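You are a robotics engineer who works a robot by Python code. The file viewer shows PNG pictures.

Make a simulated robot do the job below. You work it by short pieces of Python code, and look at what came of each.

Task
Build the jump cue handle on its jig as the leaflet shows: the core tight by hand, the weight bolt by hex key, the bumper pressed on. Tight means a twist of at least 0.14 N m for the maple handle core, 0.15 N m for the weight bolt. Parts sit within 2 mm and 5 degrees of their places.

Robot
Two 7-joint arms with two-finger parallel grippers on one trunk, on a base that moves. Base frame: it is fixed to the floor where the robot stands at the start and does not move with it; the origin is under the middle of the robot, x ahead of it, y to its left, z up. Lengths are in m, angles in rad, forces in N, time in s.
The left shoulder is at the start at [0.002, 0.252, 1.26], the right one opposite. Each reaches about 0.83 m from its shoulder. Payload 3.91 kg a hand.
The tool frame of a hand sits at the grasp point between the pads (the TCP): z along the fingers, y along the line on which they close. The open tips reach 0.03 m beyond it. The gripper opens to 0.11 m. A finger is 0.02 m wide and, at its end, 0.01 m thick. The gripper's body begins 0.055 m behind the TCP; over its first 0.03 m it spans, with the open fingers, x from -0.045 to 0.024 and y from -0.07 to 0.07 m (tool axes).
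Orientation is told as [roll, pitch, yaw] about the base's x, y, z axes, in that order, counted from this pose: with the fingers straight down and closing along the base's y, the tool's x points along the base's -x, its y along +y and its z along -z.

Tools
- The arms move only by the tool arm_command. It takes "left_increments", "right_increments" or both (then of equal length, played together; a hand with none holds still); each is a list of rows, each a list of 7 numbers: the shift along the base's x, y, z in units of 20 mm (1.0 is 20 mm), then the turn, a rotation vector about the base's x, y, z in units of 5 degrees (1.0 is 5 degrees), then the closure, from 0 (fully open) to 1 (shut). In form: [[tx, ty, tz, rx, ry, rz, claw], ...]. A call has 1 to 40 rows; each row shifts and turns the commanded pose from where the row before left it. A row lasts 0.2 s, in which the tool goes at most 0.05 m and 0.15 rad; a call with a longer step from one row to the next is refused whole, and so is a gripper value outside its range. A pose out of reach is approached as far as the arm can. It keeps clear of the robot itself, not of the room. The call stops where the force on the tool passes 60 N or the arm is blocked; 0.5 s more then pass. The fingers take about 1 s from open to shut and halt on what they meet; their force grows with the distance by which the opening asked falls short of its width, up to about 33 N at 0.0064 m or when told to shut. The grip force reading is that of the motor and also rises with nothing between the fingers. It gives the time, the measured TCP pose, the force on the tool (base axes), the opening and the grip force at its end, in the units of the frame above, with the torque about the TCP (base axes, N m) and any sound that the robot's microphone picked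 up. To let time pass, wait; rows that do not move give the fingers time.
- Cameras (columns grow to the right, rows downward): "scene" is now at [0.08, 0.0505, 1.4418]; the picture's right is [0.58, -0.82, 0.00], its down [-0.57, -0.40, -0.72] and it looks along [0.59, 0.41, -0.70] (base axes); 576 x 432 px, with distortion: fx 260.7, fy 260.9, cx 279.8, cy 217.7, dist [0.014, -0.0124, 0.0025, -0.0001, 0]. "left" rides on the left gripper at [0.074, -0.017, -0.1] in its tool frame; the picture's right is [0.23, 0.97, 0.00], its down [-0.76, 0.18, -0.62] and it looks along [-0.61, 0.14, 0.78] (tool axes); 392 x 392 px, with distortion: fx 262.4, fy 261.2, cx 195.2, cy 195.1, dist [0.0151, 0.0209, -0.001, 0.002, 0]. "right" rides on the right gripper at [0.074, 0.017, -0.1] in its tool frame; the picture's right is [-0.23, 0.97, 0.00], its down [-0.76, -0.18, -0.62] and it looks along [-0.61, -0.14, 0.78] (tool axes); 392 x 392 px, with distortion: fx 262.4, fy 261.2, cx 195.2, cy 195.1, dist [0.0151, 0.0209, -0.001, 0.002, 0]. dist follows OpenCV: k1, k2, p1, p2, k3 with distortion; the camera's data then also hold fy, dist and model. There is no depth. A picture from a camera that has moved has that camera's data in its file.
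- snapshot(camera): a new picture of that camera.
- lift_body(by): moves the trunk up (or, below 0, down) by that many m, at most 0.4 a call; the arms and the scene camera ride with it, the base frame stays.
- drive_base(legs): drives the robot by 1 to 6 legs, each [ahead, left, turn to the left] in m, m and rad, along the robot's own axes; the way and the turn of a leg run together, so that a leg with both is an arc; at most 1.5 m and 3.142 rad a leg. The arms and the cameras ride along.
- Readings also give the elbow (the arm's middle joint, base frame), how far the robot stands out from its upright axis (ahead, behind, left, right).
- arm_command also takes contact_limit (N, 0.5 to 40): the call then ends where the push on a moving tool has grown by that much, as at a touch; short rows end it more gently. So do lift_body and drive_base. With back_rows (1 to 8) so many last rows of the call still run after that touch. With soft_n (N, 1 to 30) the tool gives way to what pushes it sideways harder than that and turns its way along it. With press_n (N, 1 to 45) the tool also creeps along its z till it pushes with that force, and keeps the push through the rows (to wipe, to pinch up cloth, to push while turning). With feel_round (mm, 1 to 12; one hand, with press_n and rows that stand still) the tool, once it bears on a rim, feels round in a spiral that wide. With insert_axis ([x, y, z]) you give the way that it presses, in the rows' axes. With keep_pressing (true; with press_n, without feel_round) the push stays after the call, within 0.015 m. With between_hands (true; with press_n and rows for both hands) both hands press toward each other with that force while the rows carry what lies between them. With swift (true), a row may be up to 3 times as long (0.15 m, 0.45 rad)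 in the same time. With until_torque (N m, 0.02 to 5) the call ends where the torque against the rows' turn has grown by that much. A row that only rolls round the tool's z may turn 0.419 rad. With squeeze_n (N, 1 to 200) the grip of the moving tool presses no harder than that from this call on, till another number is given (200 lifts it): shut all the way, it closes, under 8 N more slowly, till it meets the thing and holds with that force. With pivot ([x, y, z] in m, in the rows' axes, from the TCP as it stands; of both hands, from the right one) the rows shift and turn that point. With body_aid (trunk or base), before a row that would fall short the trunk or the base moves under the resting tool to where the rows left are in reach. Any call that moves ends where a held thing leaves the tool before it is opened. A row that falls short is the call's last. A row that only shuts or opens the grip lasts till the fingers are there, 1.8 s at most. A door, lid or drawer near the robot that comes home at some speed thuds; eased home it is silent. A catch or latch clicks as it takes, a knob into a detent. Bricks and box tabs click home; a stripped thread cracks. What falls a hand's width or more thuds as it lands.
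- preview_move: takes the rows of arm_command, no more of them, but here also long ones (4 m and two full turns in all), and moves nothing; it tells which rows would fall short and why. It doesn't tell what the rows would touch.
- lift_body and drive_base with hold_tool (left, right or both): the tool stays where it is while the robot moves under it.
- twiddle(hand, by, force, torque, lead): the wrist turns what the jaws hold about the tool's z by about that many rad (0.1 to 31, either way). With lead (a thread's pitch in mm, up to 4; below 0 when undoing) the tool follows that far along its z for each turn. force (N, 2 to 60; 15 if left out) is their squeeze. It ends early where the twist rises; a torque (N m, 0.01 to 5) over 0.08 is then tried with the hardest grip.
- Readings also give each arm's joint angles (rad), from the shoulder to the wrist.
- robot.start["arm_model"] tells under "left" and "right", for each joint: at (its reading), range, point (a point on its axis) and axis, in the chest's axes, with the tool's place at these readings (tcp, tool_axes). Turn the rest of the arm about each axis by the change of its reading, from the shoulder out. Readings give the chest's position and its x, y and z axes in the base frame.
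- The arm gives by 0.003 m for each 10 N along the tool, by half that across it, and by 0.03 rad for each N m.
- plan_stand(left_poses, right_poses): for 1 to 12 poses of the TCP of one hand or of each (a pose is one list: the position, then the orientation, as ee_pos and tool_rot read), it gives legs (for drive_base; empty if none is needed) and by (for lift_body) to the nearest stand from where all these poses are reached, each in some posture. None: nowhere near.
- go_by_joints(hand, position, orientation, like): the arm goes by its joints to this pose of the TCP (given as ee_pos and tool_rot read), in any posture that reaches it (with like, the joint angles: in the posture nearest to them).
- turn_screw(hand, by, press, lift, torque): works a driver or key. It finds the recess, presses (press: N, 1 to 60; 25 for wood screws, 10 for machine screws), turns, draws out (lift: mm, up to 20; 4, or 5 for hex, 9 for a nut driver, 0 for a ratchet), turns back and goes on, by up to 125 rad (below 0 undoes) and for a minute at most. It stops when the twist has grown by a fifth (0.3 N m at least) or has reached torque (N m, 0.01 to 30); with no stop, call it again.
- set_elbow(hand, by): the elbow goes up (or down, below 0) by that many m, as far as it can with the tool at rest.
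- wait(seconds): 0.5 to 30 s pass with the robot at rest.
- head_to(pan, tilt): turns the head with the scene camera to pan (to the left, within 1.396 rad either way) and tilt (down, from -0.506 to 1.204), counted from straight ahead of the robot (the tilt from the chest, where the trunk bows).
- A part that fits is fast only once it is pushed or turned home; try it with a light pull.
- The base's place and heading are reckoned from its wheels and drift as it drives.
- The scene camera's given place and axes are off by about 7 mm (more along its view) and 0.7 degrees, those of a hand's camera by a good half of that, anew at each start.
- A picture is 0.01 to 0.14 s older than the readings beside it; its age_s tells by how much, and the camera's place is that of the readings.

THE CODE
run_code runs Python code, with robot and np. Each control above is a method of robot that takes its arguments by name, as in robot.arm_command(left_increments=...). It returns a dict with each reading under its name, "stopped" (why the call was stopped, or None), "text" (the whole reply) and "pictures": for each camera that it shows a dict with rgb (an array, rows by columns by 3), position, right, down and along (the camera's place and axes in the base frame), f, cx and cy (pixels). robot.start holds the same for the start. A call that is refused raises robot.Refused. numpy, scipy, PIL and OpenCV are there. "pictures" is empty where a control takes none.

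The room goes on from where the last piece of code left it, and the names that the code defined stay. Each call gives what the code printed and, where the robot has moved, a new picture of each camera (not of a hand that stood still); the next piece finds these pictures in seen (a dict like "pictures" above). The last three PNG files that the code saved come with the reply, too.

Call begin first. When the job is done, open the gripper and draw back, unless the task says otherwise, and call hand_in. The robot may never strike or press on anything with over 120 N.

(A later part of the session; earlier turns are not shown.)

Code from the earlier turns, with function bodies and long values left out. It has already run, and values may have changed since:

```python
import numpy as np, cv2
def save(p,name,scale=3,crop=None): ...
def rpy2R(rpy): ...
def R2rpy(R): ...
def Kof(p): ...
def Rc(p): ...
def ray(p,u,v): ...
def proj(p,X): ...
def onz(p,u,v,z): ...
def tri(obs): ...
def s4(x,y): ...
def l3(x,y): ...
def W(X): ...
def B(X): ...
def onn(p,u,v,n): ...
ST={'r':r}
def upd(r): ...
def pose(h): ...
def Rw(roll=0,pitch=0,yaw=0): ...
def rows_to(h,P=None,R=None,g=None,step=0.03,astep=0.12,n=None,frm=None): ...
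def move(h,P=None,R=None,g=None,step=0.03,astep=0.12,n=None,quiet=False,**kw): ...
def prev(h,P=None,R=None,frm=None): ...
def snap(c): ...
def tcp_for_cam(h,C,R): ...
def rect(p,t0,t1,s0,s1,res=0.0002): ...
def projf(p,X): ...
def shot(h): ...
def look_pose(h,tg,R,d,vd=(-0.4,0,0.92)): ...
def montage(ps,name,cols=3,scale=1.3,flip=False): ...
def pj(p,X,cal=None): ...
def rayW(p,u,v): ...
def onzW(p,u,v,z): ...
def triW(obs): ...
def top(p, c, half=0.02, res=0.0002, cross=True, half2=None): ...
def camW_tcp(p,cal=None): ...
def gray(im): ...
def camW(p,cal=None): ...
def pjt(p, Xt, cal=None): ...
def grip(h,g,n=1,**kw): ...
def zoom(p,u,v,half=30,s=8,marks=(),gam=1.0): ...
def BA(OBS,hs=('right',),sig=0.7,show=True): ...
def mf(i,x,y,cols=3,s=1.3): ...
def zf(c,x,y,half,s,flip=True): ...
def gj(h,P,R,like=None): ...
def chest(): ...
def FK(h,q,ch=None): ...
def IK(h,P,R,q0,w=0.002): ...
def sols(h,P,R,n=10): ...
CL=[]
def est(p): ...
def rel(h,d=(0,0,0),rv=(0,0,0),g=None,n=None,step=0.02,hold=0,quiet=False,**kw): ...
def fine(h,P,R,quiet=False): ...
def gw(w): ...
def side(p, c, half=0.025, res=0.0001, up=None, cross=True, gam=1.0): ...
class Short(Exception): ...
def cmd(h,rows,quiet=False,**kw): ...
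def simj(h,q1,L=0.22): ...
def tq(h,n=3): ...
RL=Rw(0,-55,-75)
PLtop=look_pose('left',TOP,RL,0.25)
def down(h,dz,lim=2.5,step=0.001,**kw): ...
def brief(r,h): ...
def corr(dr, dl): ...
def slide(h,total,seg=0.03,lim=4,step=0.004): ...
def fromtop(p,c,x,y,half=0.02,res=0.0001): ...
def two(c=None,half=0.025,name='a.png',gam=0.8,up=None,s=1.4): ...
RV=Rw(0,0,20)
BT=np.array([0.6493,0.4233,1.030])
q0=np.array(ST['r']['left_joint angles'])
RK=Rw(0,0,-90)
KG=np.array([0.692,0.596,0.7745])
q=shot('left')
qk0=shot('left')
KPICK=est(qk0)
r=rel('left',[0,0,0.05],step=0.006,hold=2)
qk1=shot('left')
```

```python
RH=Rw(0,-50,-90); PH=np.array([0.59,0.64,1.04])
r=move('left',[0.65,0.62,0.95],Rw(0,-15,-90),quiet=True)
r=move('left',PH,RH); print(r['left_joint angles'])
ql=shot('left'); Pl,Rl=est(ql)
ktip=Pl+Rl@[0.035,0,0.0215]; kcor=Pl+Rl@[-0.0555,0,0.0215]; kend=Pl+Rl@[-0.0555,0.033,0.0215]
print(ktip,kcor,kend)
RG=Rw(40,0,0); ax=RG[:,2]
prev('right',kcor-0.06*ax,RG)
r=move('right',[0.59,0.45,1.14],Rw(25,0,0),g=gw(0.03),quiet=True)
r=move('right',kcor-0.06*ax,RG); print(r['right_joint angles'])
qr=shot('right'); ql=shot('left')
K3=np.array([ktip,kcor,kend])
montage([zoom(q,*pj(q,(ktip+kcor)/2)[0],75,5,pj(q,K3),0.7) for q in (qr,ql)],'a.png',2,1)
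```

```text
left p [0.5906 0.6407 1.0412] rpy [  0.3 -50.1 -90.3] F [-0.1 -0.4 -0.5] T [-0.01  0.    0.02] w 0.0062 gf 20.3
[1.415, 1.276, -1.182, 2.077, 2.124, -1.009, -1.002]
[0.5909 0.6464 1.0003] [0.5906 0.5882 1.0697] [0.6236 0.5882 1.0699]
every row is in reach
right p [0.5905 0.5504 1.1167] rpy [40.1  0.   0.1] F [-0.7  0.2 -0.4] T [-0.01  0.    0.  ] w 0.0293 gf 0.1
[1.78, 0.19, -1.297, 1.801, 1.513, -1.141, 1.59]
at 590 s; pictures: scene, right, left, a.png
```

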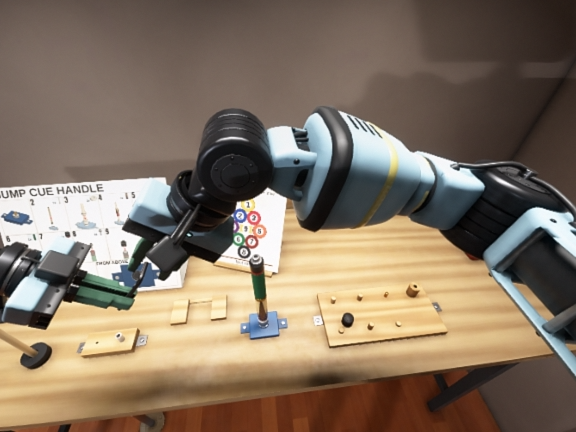

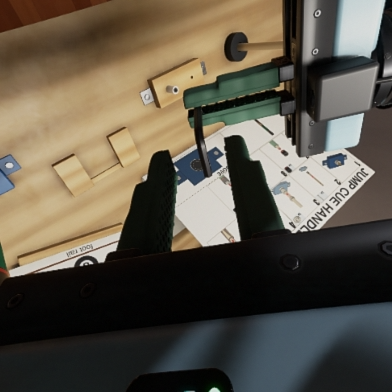

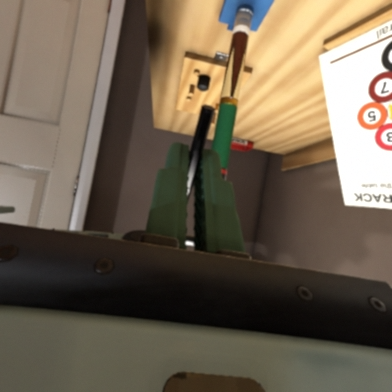

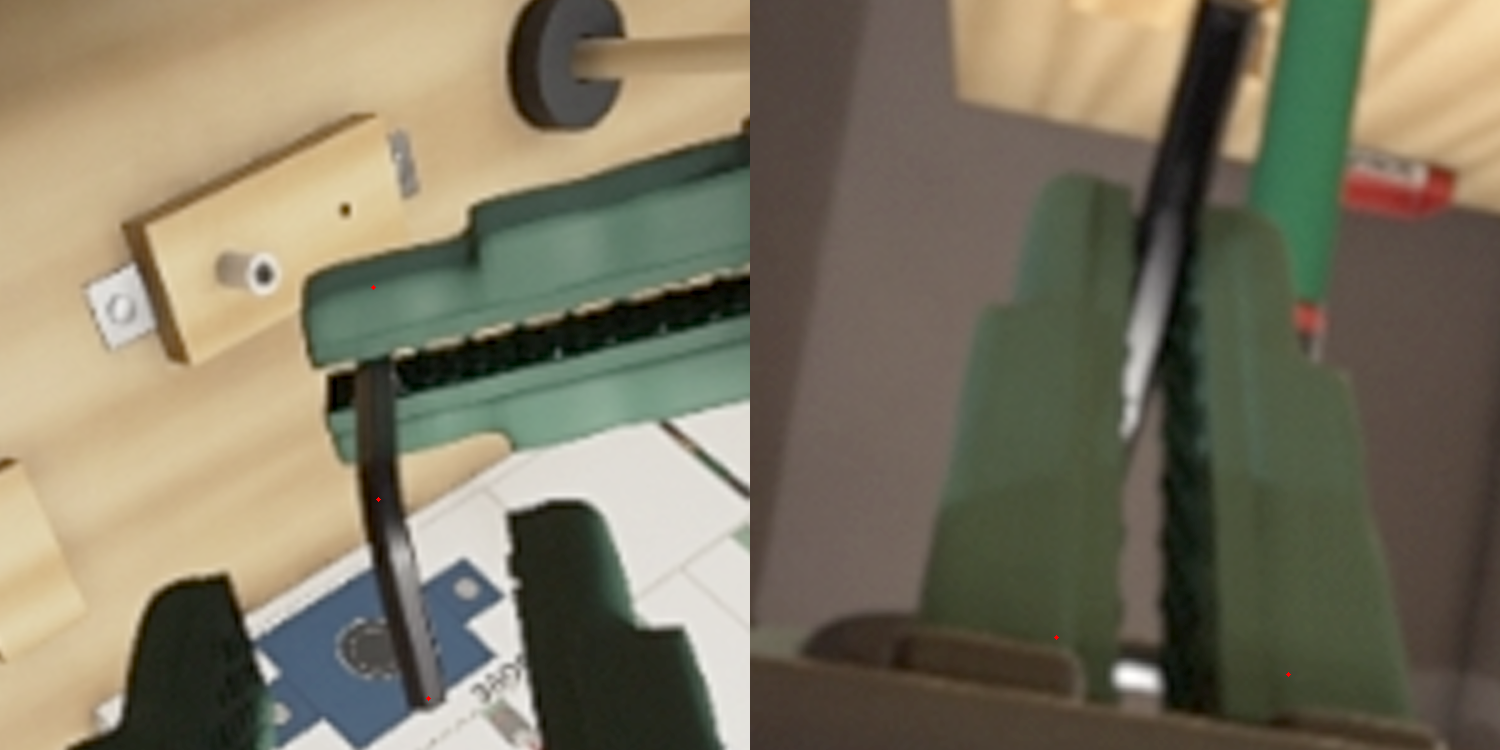

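```python
ax=Rl[:,0]; RG=np.stack([-Rl[:,1],-Rl[:,2],Rl[:,0]],1); print(np.degrees(R2rpy(RG)),np.linalg.det(RG))
r=move('right',kcor-0.015*ax,RG,g=gw(0.02),step=0.01,contact_limit=4)
r=fine('right',kcor+0.006*ax,RG)
qr=shot('right'); ql=shot('left'); Pr,Rr_=est(qr); print((K3-Pr)@Rr_)
def toolview(q,z0=-0.02,z1=0.11,half=0.02,res=0.00015,x=0,gam=0.7):
    # view on the tool's y-z plane (z downward)
    Y,Z=np.meshgrid(np.arange(half,-half-1e-9,-res),np.arange(z0,z1,res))
    uv=pjt(q,np.stack([np.full(Y.size,x),Y.ravel(),Z.ravel()],1)).reshape(*Y.shape,2).astype(np.float32)
    im=cv2.remap(q['rgb'],uv[...,0],uv[...,1],cv2.INTER_CUBIC); im=(255*(im/255.)**gam).astype(np.uint8)
    im[::4,Y.shape[1]//2]=(255,0,0)
    for z in np.arange(0,z1,0.01): im[int(round((z-z0)/res)),::6]=(255,255,0)
    return im
montage([toolview(qr,-0.03,0.07)],'a.png',1,1)
```

```text
[39.9442 -0.2724  0.0011] 0.9999999999999999
right p [0.5906 0.5767 1.0808] rpy [40.1  0.   0.1] F [0.3 0.1 0.8] T [-0.02 -0.02  0.  ] w 0.0198 gf 0.0
right p [0.5891 0.593  1.067 ] rpy [39.6 -0.4 -0.5] F [-0.  -0.3  0.1] T [ 0.01  0.03 -0.02] w 0.0198 gf 0.1
[[-0.0004 -0.001   0.0847]
 [-0.001  -0.0015 -0.0057]
 [-0.034  -0.0013 -0.0055]]
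Traceback (most recent call last):
  File "code87", line 14, in <module>
    montage([toolview(qr,-0.03,0.07)],'a.png',1,1)
             ~~~~~~~~^^^^^^^^^^^^^^^
  File "code87", line 12, in toolview
    for z in np.arange(0,z1,0.01): im[int(round((z-z0)/res)),::6]=(255,255,0)
                                   ~~^^^^^^^^^^^^^^^^^^^^^^^^^^^^
IndexError: index 667 is out of bounds for axis 0 with size 667
at 593 s; pictures: scene, right
```

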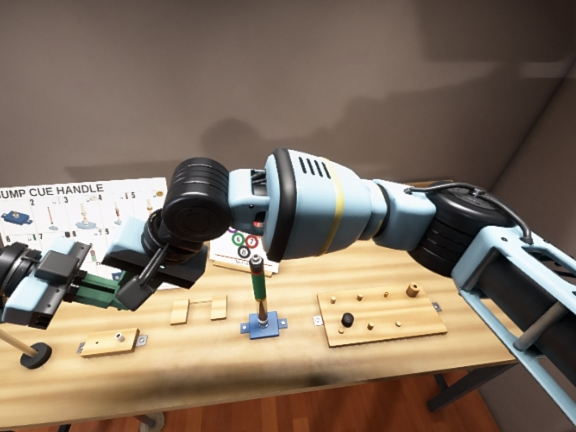

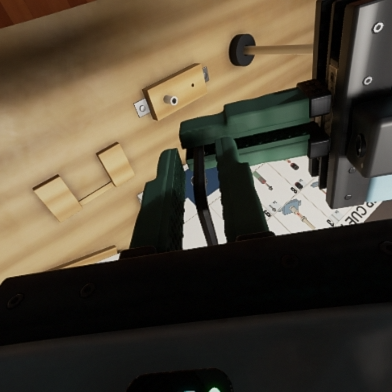

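```python
def toolview(q,z0=-0.02,z1=0.11,half=0.02,res=0.00015,x=0,gam=0.7):
    Y,Z=np.meshgrid(np.arange(half,-half-1e-9,-res),np.arange(z0,z1,res))
    uv=pjt(q,np.stack([np.full(Y.size,x),Y.ravel(),Z.ravel()],1)).reshape(*Y.shape,2).astype(np.float32)
    im=cv2.remap(q['rgb'],uv[...,0],uv[...,1],cv2.INTER_CUBIC); im=(255*(im/255.)**gam).astype(np.uint8)
    im[::4,Y.shape[1]//2]=(255,0,0)
    for z in np.arange(0,z1-0.001,0.01): im[int(round((z-z0)/res)),::6]=(255,255,0)
    return im
montage([toolview(qr,-0.04,0.08,res=0.00012)],'a.png',1,1)
ktop=kcor+0.02*ax
save(zoom(ql,*pj(ql,ktop)[0],60,6,pj(ql,[Pr+Rr_@[x,y,0.03] for x in (-.01,.01) for y in (-.01,.01)]),0.7),'b.png',1)
```

```text
at 593 s; pictures: a.png, b.png
```

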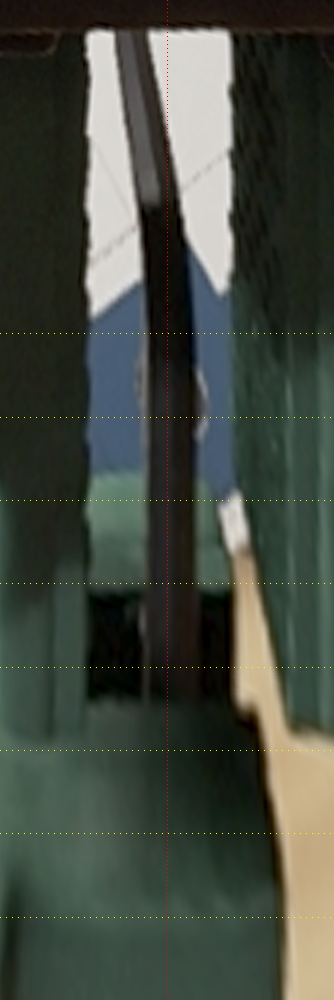

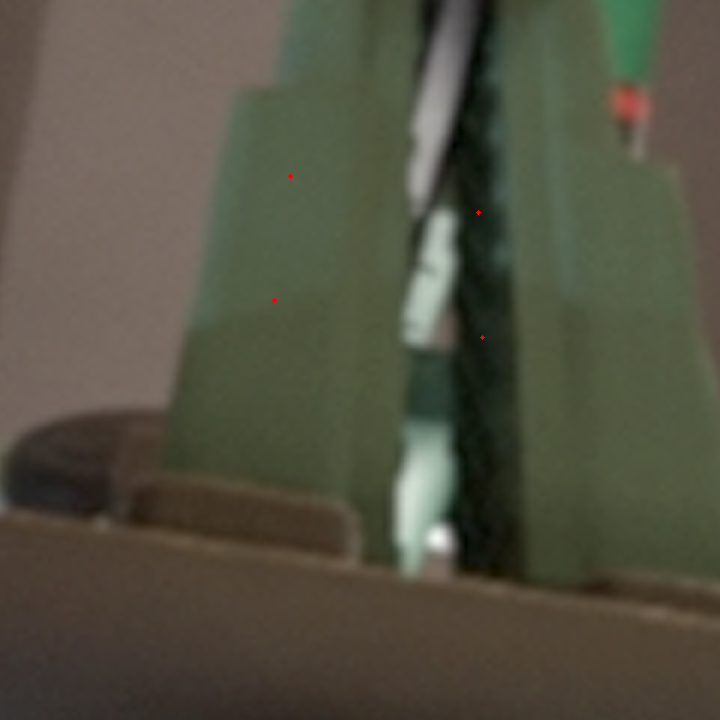

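```python
rel('right',Rr_@[-0.0005,-0.0006,0],g=gw(0.012),hold=2)
r=grip('right',1,n=2,squeeze_n=200); brief(r,'left')
HAND=(est(shot('left')),est(shot('right')))
grip('left',gw(0.03))
rel('left',-0.05*Rl[:,2],step=0.01,contact_limit=4)
qr=shot('right'); ql=shot('left'); Pr,Rr_=est(qr)
KT=np.array([[0,0,0.0845],[0,0,-0.006],[-0.033,0,-0.006],[0,0,0.05]])
montage([toolview(qr,-0.04,0.10,res=0.00018)],'a.png',1,1)
save(zoom(ql,*pj(ql,Pr+Rr_@[0,0,0.04])[0],70,6,pj(ql,Pr+KT@Rr_.T),0.7),'b.png',1)
```

```text
right p [0.5899 0.5921 1.066 ] rpy [39.6 -0.4 -0.5] F [0.8 0.  0.3] T [-0.02 -0.02  0.02] w 0.0115 gf 0.0
right p [0.5899 0.5921 1.066 ] rpy [39.6 -0.4 -0.5] F [ 0.6 -1.6 -0.5] T [-0.01  0.   -0.01] w 0.0054 gf 32.9
left p [0.5909 0.6407 1.041 ] rpy [  0.3 -49.8 -90.4] F [-0.1 -0.2 -0.8] T [-0.02 -0.   -0.02] w 0.0062 gf 20.2
left p [0.5909 0.6407 1.041 ] rpy [  0.3 -49.8 -90.4] F [ 0.1  0.3 -0.9] T [-0.01 -0.01  0.02] w 0.0303 gf 0.0
left p [0.5908 0.6781 1.0729] rpy [  0.3 -49.8 -90.4] F [-0.1  0.6  0. ] T [-0.01  0.04 -0.01] w 0.0303 gf 0.1
at 598 s; pictures: scene, right, left, a.png, b.png
```

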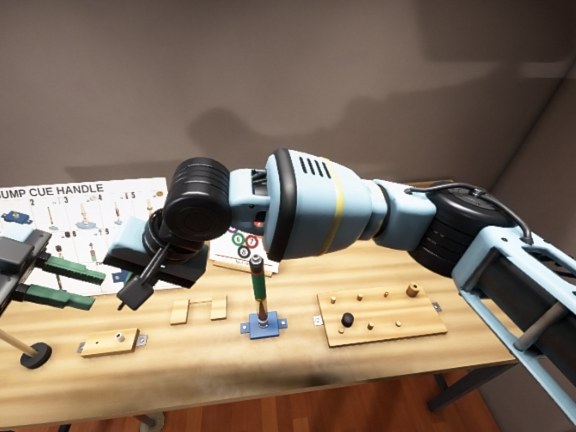

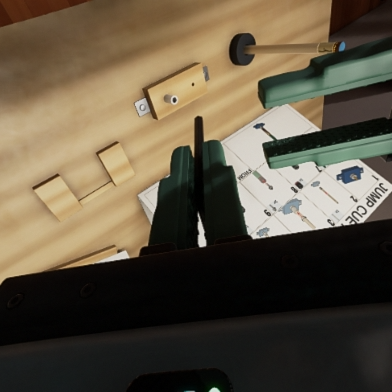

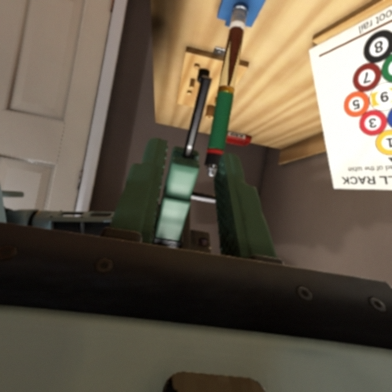

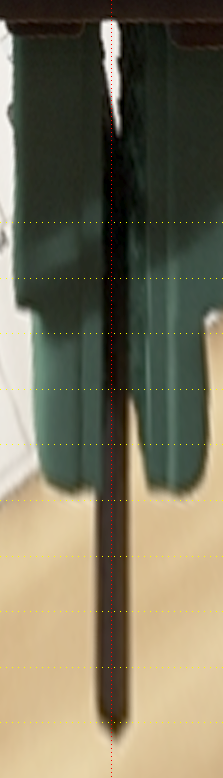

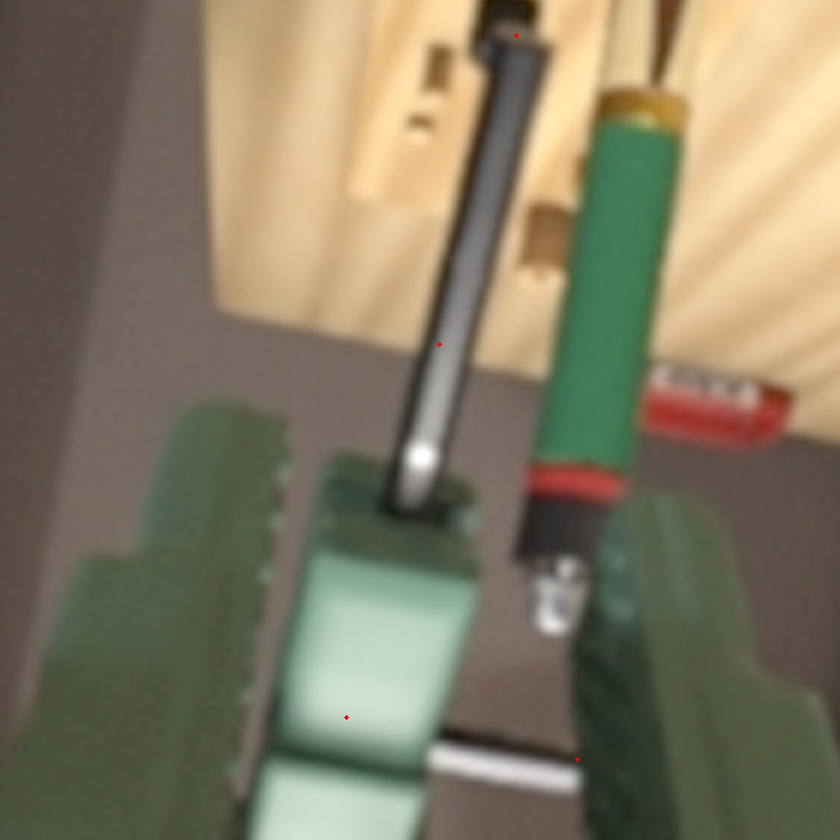

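```python
r=move('right',[0.60,0.53,1.14],Rw(15,0,5),quiet=True)
r=move('right',BT+[0,0,0.085+0.03],RV); print(r['right_joint angles'])
r=move('left',[0.61,0.62,1.06],RL,g=0,quiet=True)
r=move('left',PLtop+[0,0.005,0.0],RL,quiet=True)
r=fine('right',BT+[0,0,0.085+0.006],RV); print(r['right_joint angles'])
qr,ql=two(BT+[0,0,0.01],up=0.03,gam=0.65)
```

```text
right p [0.6505 0.4238 1.1438] rpy [ 0.   0.2 19.9] F [-0.4  0.8  0.4] T [ 0.02 -0.01  0.04] w 0.0053 gf 32.5
[2.046, 0.176, -1.403, 1.518, 1.724, -1.775, 1.026]
right p [0.6499 0.423  1.1221] rpy [-0.1 -0.2 20.1] F [0.1 0.1 0.5] T [ 0.01 -0.01  0.  ] w 0.0053 gf 33.0
[2.016, 0.192, -1.419, 1.56, 1.689, -1.747, 1.035]
est [0.6498 0.4225 1.1213] [-0.14 -0.27 20.15]
side view right dir [ 0.16 -0.99  0.  ] dist 0.198 elev 67.0
side view right dir [-0.97 -0.25  0.  ] dist 0.254 elev 5.0
at 604 s; pictures: scene, right, left, a.png
```

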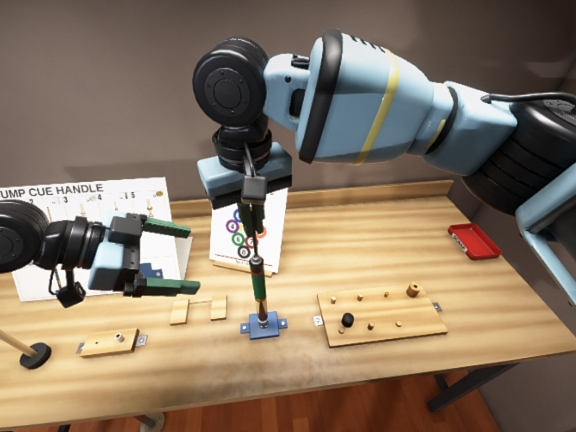

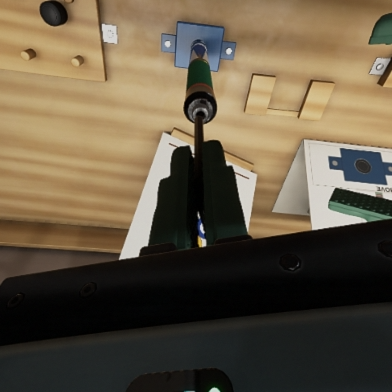

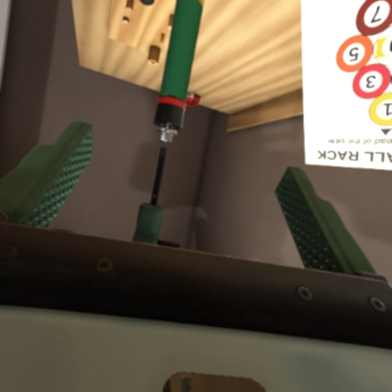

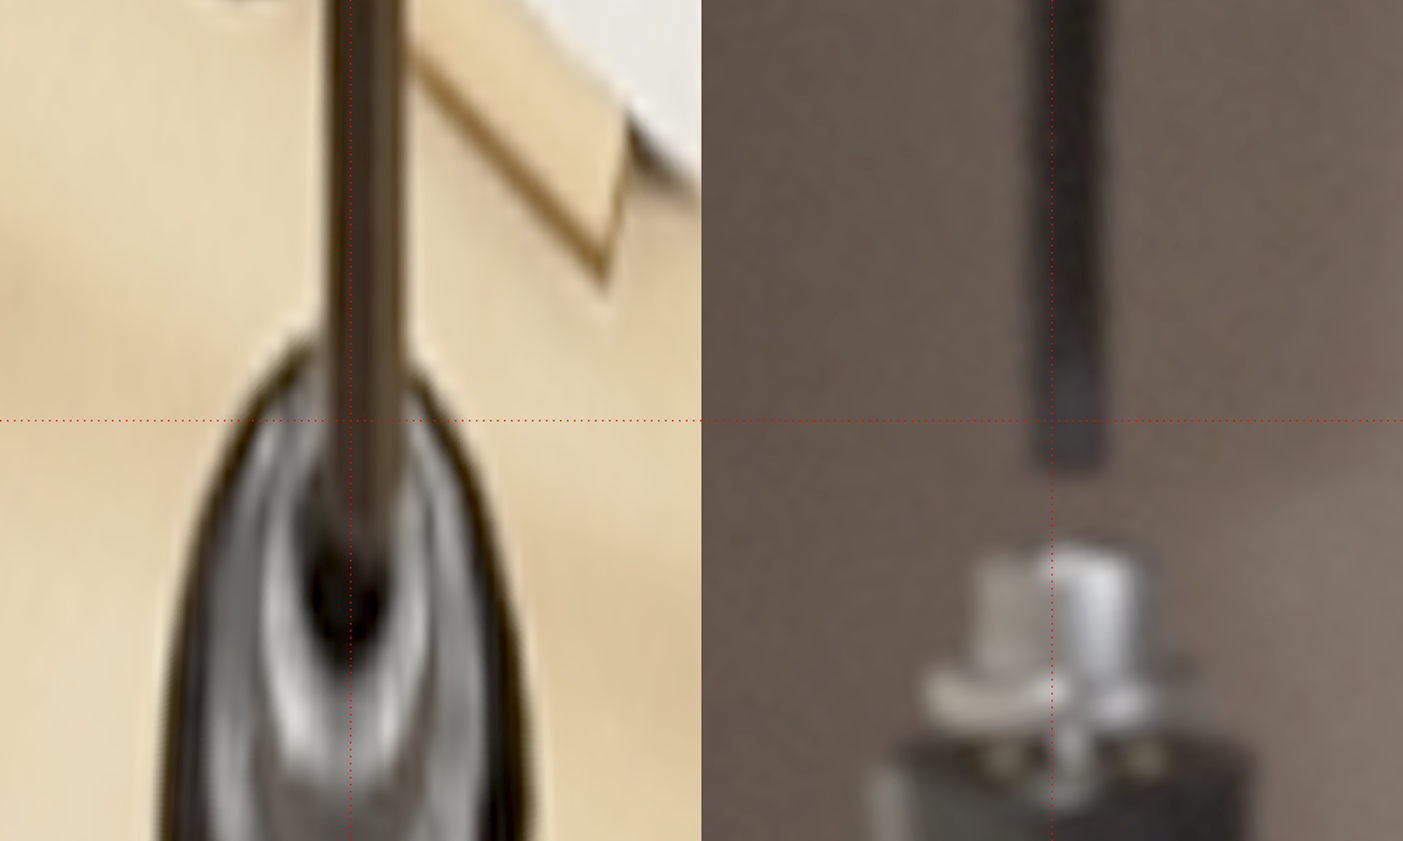

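```python
rel('right',corr(-1.2,-0.1)+[0,0,-0.001],hold=3)
qr,ql=two(BT+[0,0,0.0],up=0.02,gam=0.65,name='b.png')
r=upd(robot.turn_screw(hand='right',by=30,press=10,lift=5,torque=0.22)); brief(r,'right'); print(r['right_joint angles'])
qr,ql=two(BT+[0,0,0.005],up=0.03,gam=0.65)
```

```text
corr [-0.0002  0.0012]
right p [0.649  0.4239 1.1207] rpy [-0.1 -0.2 20.1] F [-0.4  0.7 -0.9] T [ 0.01 -0.   -0.02] w 0.0053 gf 33.0
est [0.6495 0.4242 1.1203] [-0.16 -0.19 20.18]
side view right dir [ 0.14 -0.99  0.  ] dist 0.207 elev 68.0
side view right dir [-0.97 -0.25  0.  ] dist 0.255 elev 8.0
right p [0.6519 0.4239 1.1165] rpy [  0.5   2.2 124.8] F [0.5 0.2 0.1] T [-0.03 -0.01 -0.01] w 0.0053 gf 32.5
    turned: 0.0 | stopped: the bit has found no recess
[1.963, 0.161, -1.388, 1.538, 1.623, -1.803, -0.792]
est [0.6519 0.4247 1.1156] [  0.48   2.18 124.81]
side view right dir [0.9  0.43 0.  ] dist 0.199 elev 68.0
side view right dir [-0.97 -0.25  0.  ] dist 0.254 elev 7.0
at 668 s; pictures: scene, right, b.png, a.png
```

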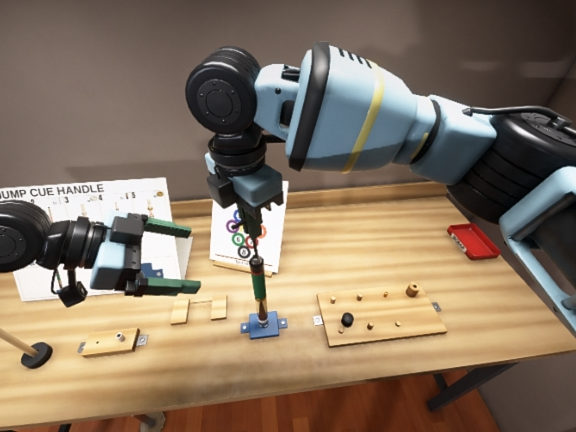

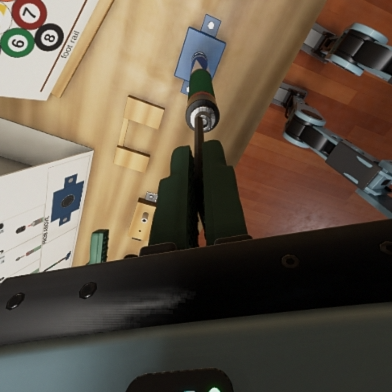

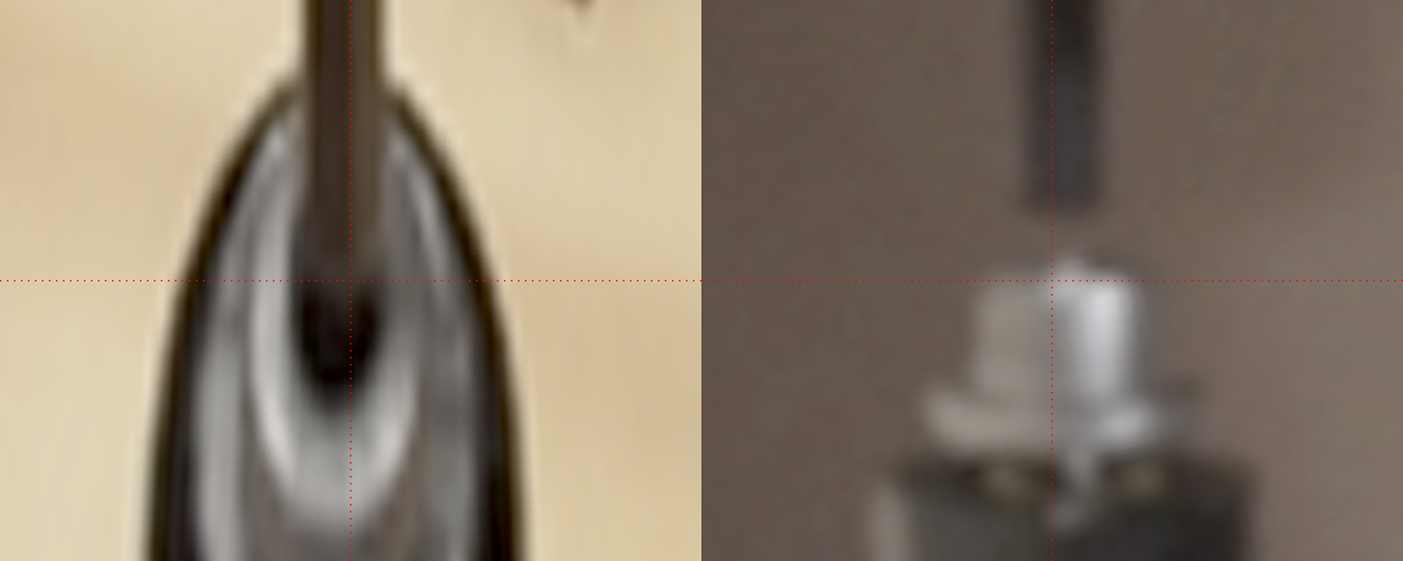

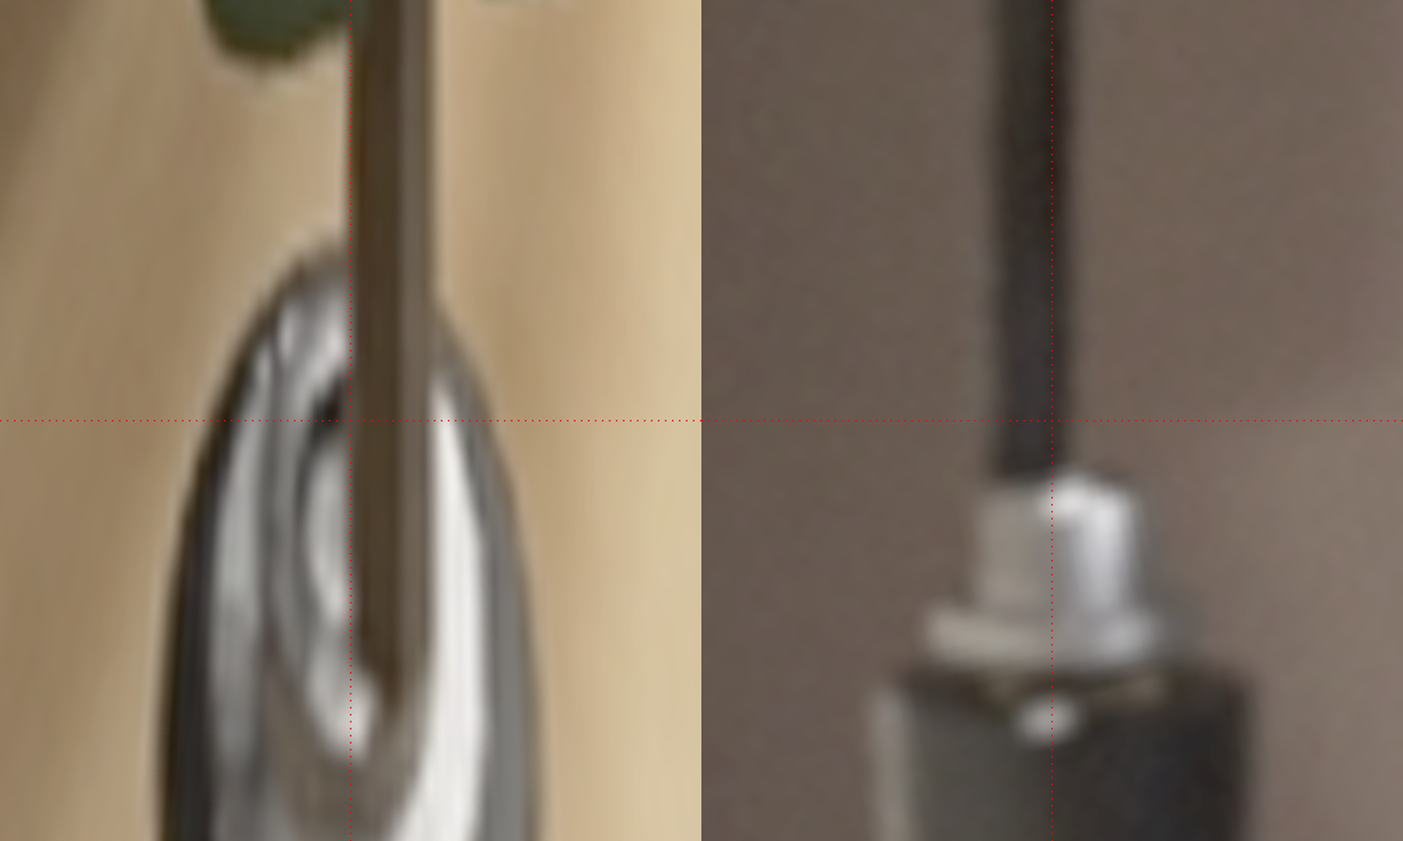

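```python
rel('right',[0,0,0.008],step=0.004,quiet=True)
RY=Rw(0,0,200)
move('right',BT+[0,0,0.085+0.008],Rw(0,0,125),quiet=True)
rel('right',rv=[0,0,75],quiet=True)
r=fine('right',BT+[0,0,0.085+0.004],RY); print(r['right_joint angles'])
qr,ql=two(BT+[0,0,0.025],up=0.04,gam=0.65)
```

```text
right p [0.6475 0.4235 1.1178] rpy [   0.1    0.2 -160. ] F [-1.1 -0.2 -0.4] T [0.03 0.01 0.02] w 0.0053 gf 33.2
[1.976, 0.185, -1.391, 1.56, 1.658, -1.768, -2.101]
est [0.6488 0.4236 1.1175] [   0.14    0.12 -159.98]
side view right dir [-0.16  0.99  0.  ] dist 0.181 elev 65.0
side view right dir [-0.97 -0.25  0.  ] dist 0.253 elev 2.0
at 673 s; pictures: scene, right, a.png
```

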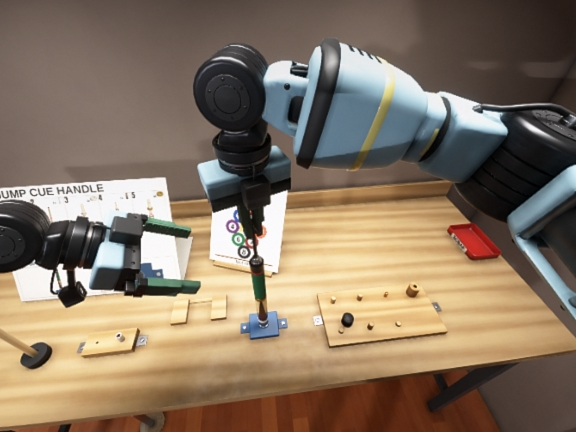

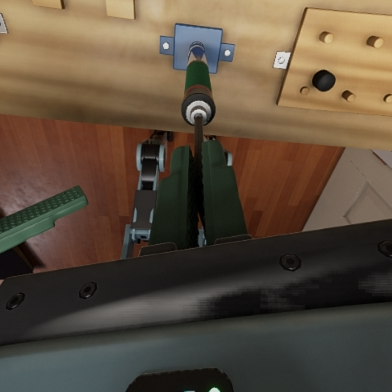

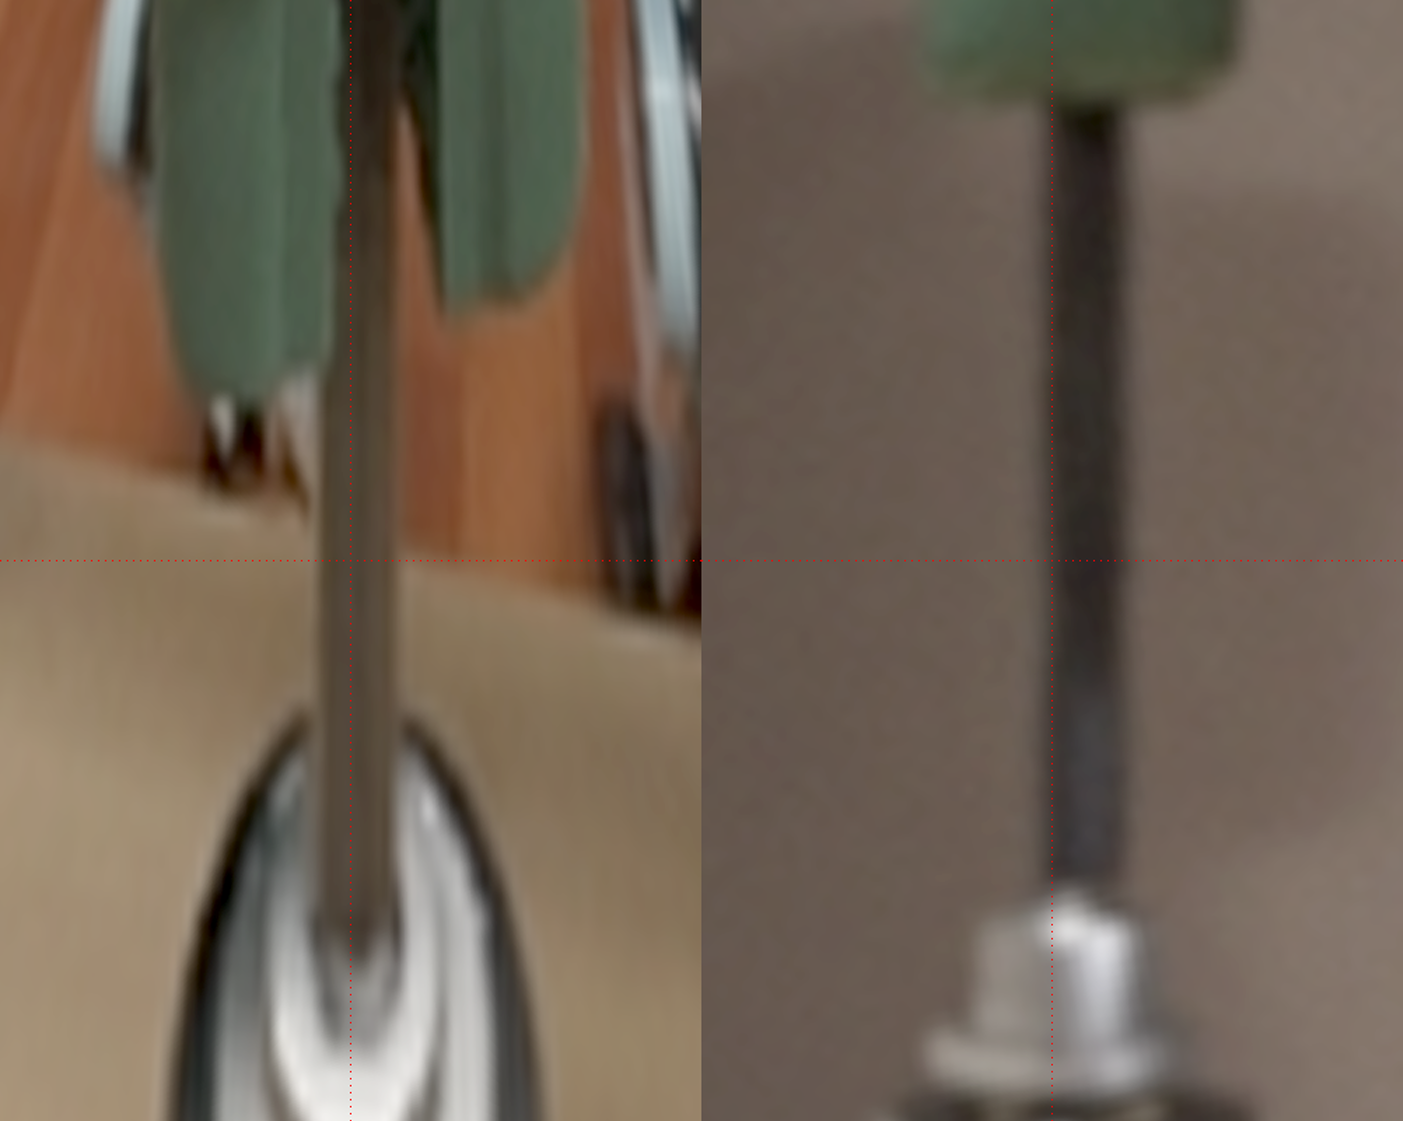

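```python
rel('right',corr(0.1,-1.3),hold=3)
qr,ql=two(BT+[0,0,0.0],up=0.015,gam=0.65,name='b.png')
r=down('right',0.010,lim=3,step=0.0007); 
r=upd(robot.wait(seconds=0.5)); brief(r,'right')
qr,ql=two(BT+[0,0,0.025],up=0.04,gam=0.65)
```

```text
corr [0.0013 0.0003]
right p [0.6497 0.4246 1.1185] rpy [   0.1    0.2 -160. ] F [-0.4  0.1 -0.5] T [-0.01  0.    0.01] w 0.0053 gf 32.8
est [0.6493 0.4243 1.1185] [   0.16    0.12 -160.  ]
side view right dir [-0.16  0.99  0.  ] dist 0.205 elev 68.0
side view right dir [-0.97 -0.25  0.  ] dist 0.255 elev 8.0
right p [0.6495 0.4241 1.116 ] rpy [   0.1    0.1 -160. ] F [0.4 0.1 0.8] T [-0.01  0.06 -0.02] w 0.0053 gf 33.1
    stopped in row 8 (right hand): the force on the tool changed by as much as was asked
right p [0.6493 0.4244 1.116 ] rpy [   0.1    0.1 -160. ] F [-0.7 -0.1  0.9] T [-0.01  0.11  0.  ] w 0.0053 gf 32.3
est [0.6496 0.4238 1.1157] [   0.08   -0.02 -160.01]
side view right dir [-0.16  0.99  0.  ] dist 0.18 elev 64.0
side view right dir [-0.97 -0.25  0.  ] dist 0.253 elev 2.0
at 676 s; pictures: scene, b.png, a.png
```

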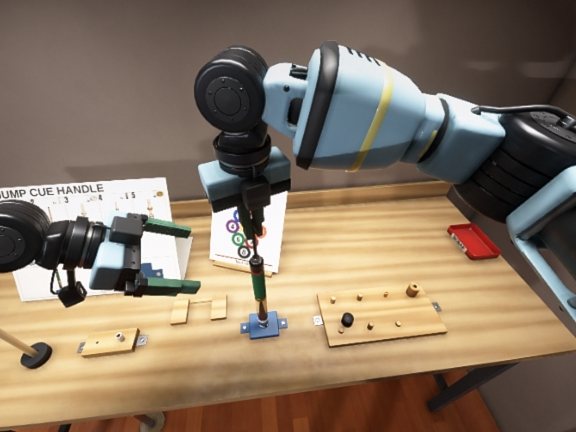

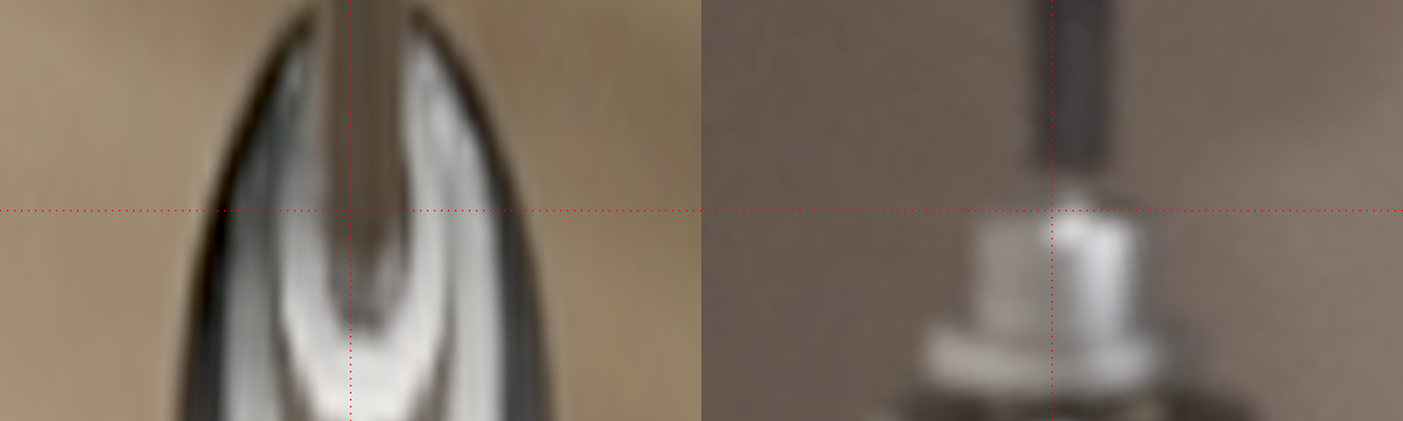

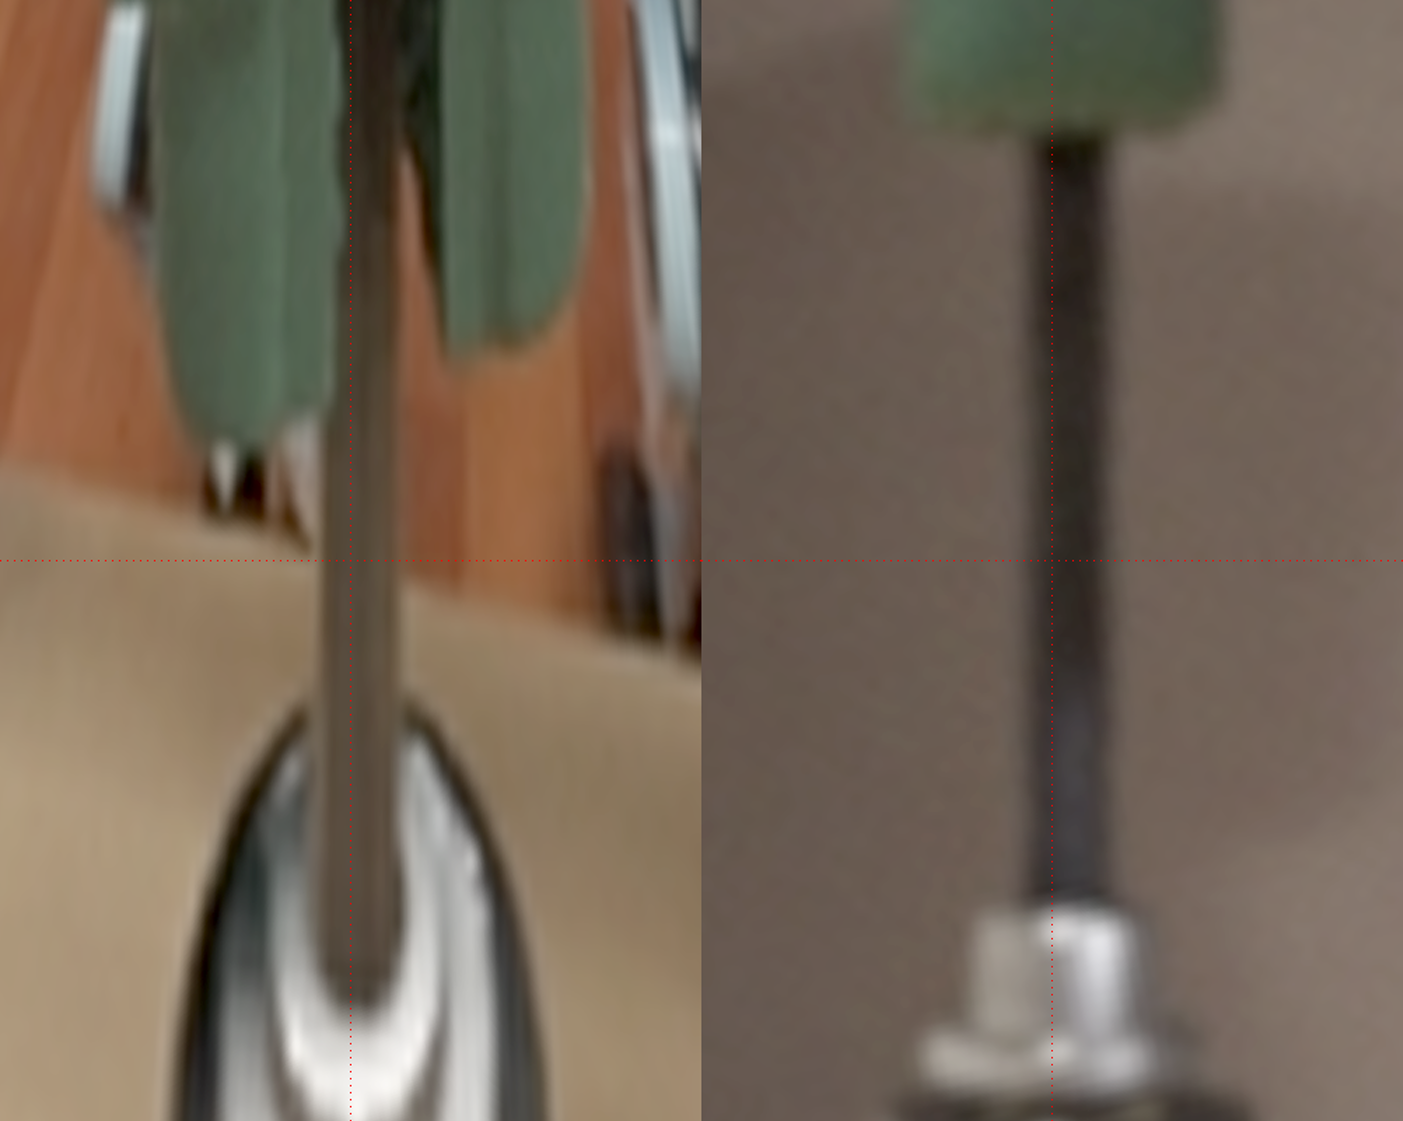

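```python
for i in range(6):
    r=rel('right',rv=[0,0,-12],n=5,press_n=3,quiet=True); brief(r,'right')
    if pose('right')[0][2]<1.1135: break
qr,ql=two(BT+[0,0,0.025],up=0.04,gam=0.65)
```

```text
right p [0.6493 0.4243 1.1158] rpy [   0.1   -0.2 -172. ] F [-2.5  0.7  3.3] T [0.02 0.19 0.  ] w 0.0053 gf 33.2
right p [0.6494 0.4242 1.1158] rpy [  0.1  -0.2 176. ] F [-2.4  1.3  2.3] T [0.01 0.16 0.  ] w 0.0053 gf 32.8
right p [0.6493 0.4246 1.1159] rpy [ -0.1   0.2 163.7] F [-0.3  0.4  2.7] T [-0.    0.05  0.  ] w 0.0053 gf 32.7
right p [0.6495 0.4225 1.1145] rpy [  0.1  -0.2 151.8] F [-1.7 -0.3  1.8] T [0.02 0.19 0.02] w 0.0053 gf 33.0
right p [0.6495 0.4224 1.1142] rpy [  0.1  -0.3 140.2] F [-1.9  0.1  2.5] T [0.03 0.16 0.05] w 0.0053 gf 33.0
right p [0.6494 0.4223 1.114 ] rpy [  0.1  -0.1 128.2] F [-0.5 -0.6  1.8] T [-0.01  0.12  0.02] w 0.0053 gf 33.2
est [0.6494 0.4232 1.1132] [  0.14  -0.21 128.12]
side view right dir [0.89 0.45 0.  ] dist 0.178 elev 64.0
side view right dir [-0.97 -0.25  0.  ] dist 0.252 elev 2.0
at 685 s; pictures: scene, right, a.png
```

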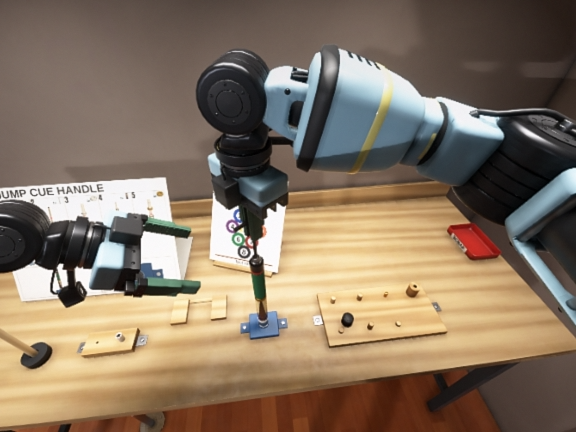

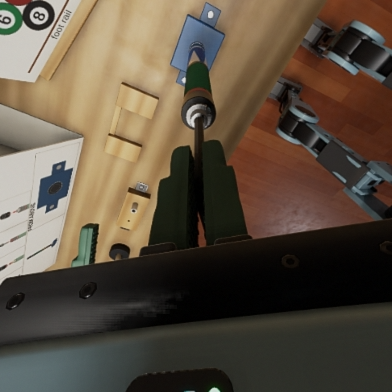

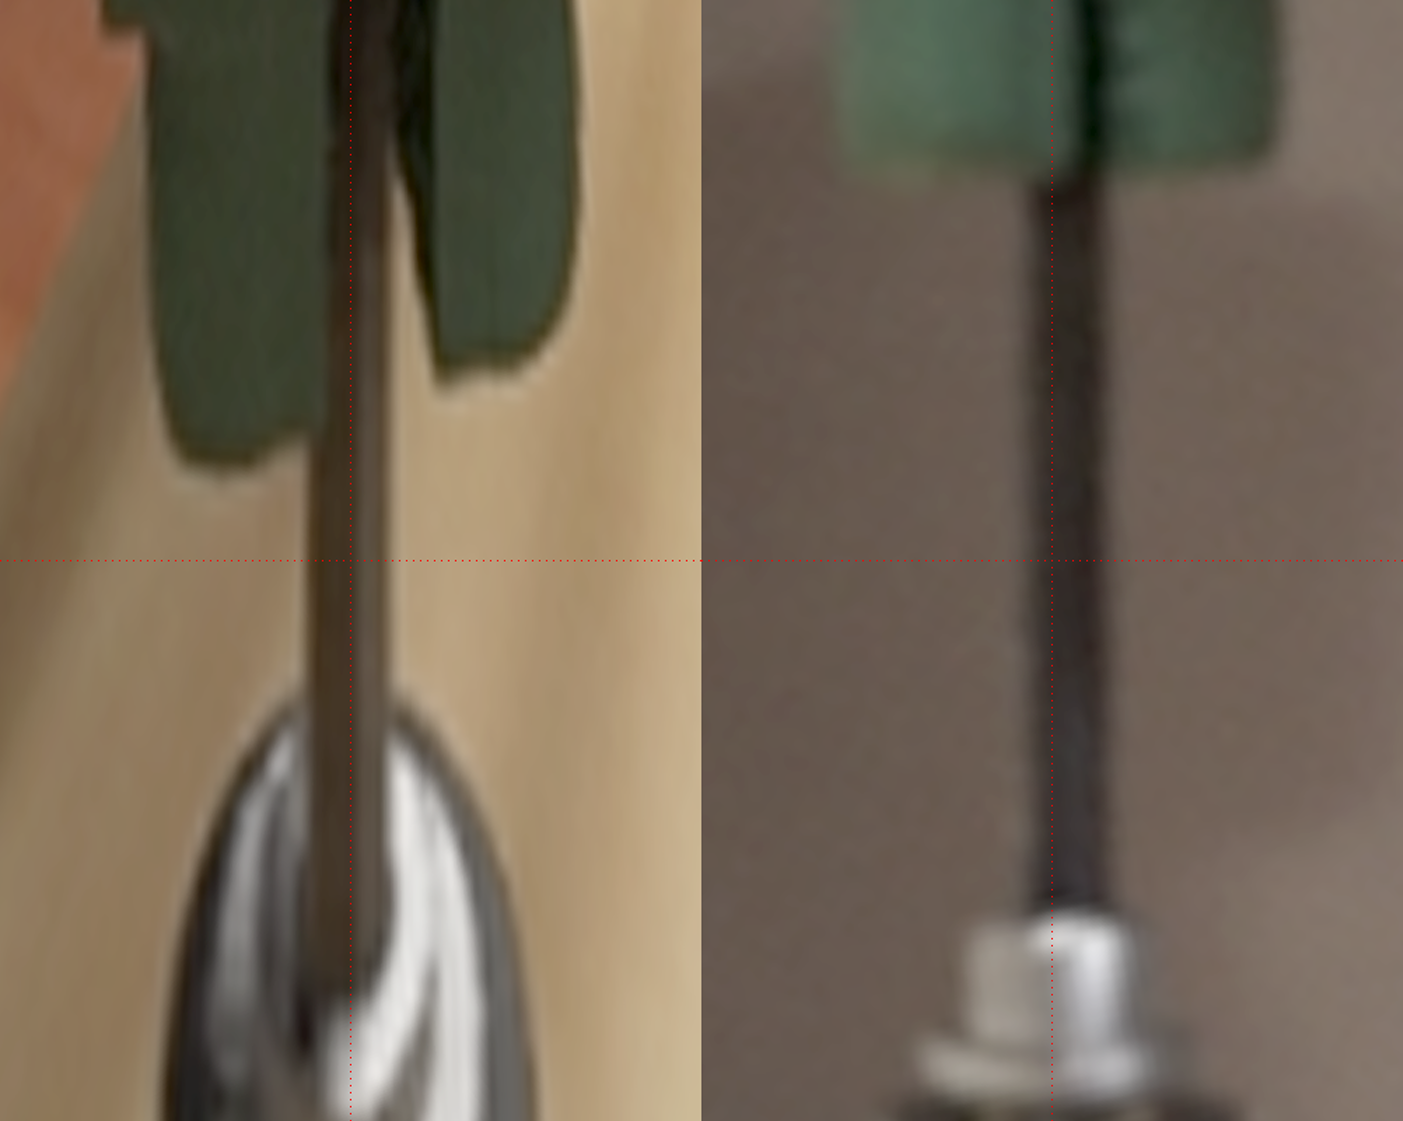

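```python
r=rel('right',[-0.0007,0,0],hold=3)
r=rel('right',rv=[0,0,4],n=5,press_n=6)
r=rel('right',rv=[0,0,-8],n=6,press_n=6)
r=upd(robot.wait(seconds=0.5)); brief(r,'right')
qr,ql=two(BT+[0,0,0.025],up=0.04,gam=0.65)
```

```text
right p [0.6504 0.4237 1.1131] rpy [  0.1   0.  128.1] F [-0.3 -0.3  2.1] T [0.01 0.08 0.03] w 0.0053 gf 32.9
right p [0.6481 0.4231 1.1111] rpy [ -0.2  -0.1 131.6] F [-0.3  0.3  7.4] T [-0.02  0.02 -0.03] w 0.0053 gf 33.2
right p [0.6478 0.4233 1.1111] rpy [ -0.3   0.3 124.1] F [-0.1  0.9  4.1] T [-0.02  0.06  0.  ] w 0.0053 gf 33.1
right p [0.6478 0.4232 1.1111] rpy [ -0.3   0.3 124. ] F [0.1 0.2 4.6] T [0.   0.03 0.03] w 0.0053 gf 32.7
est [0.6484 0.4232 1.1109] [ -0.3    0.18 124.01]
side view right dir [0.93 0.36 0.  ] dist 0.175 elev 64.0
side view right dir [-0.97 -0.25  0.  ] dist 0.252 elev 2.0
at 689 s; pictures: scene, right, a.png
```

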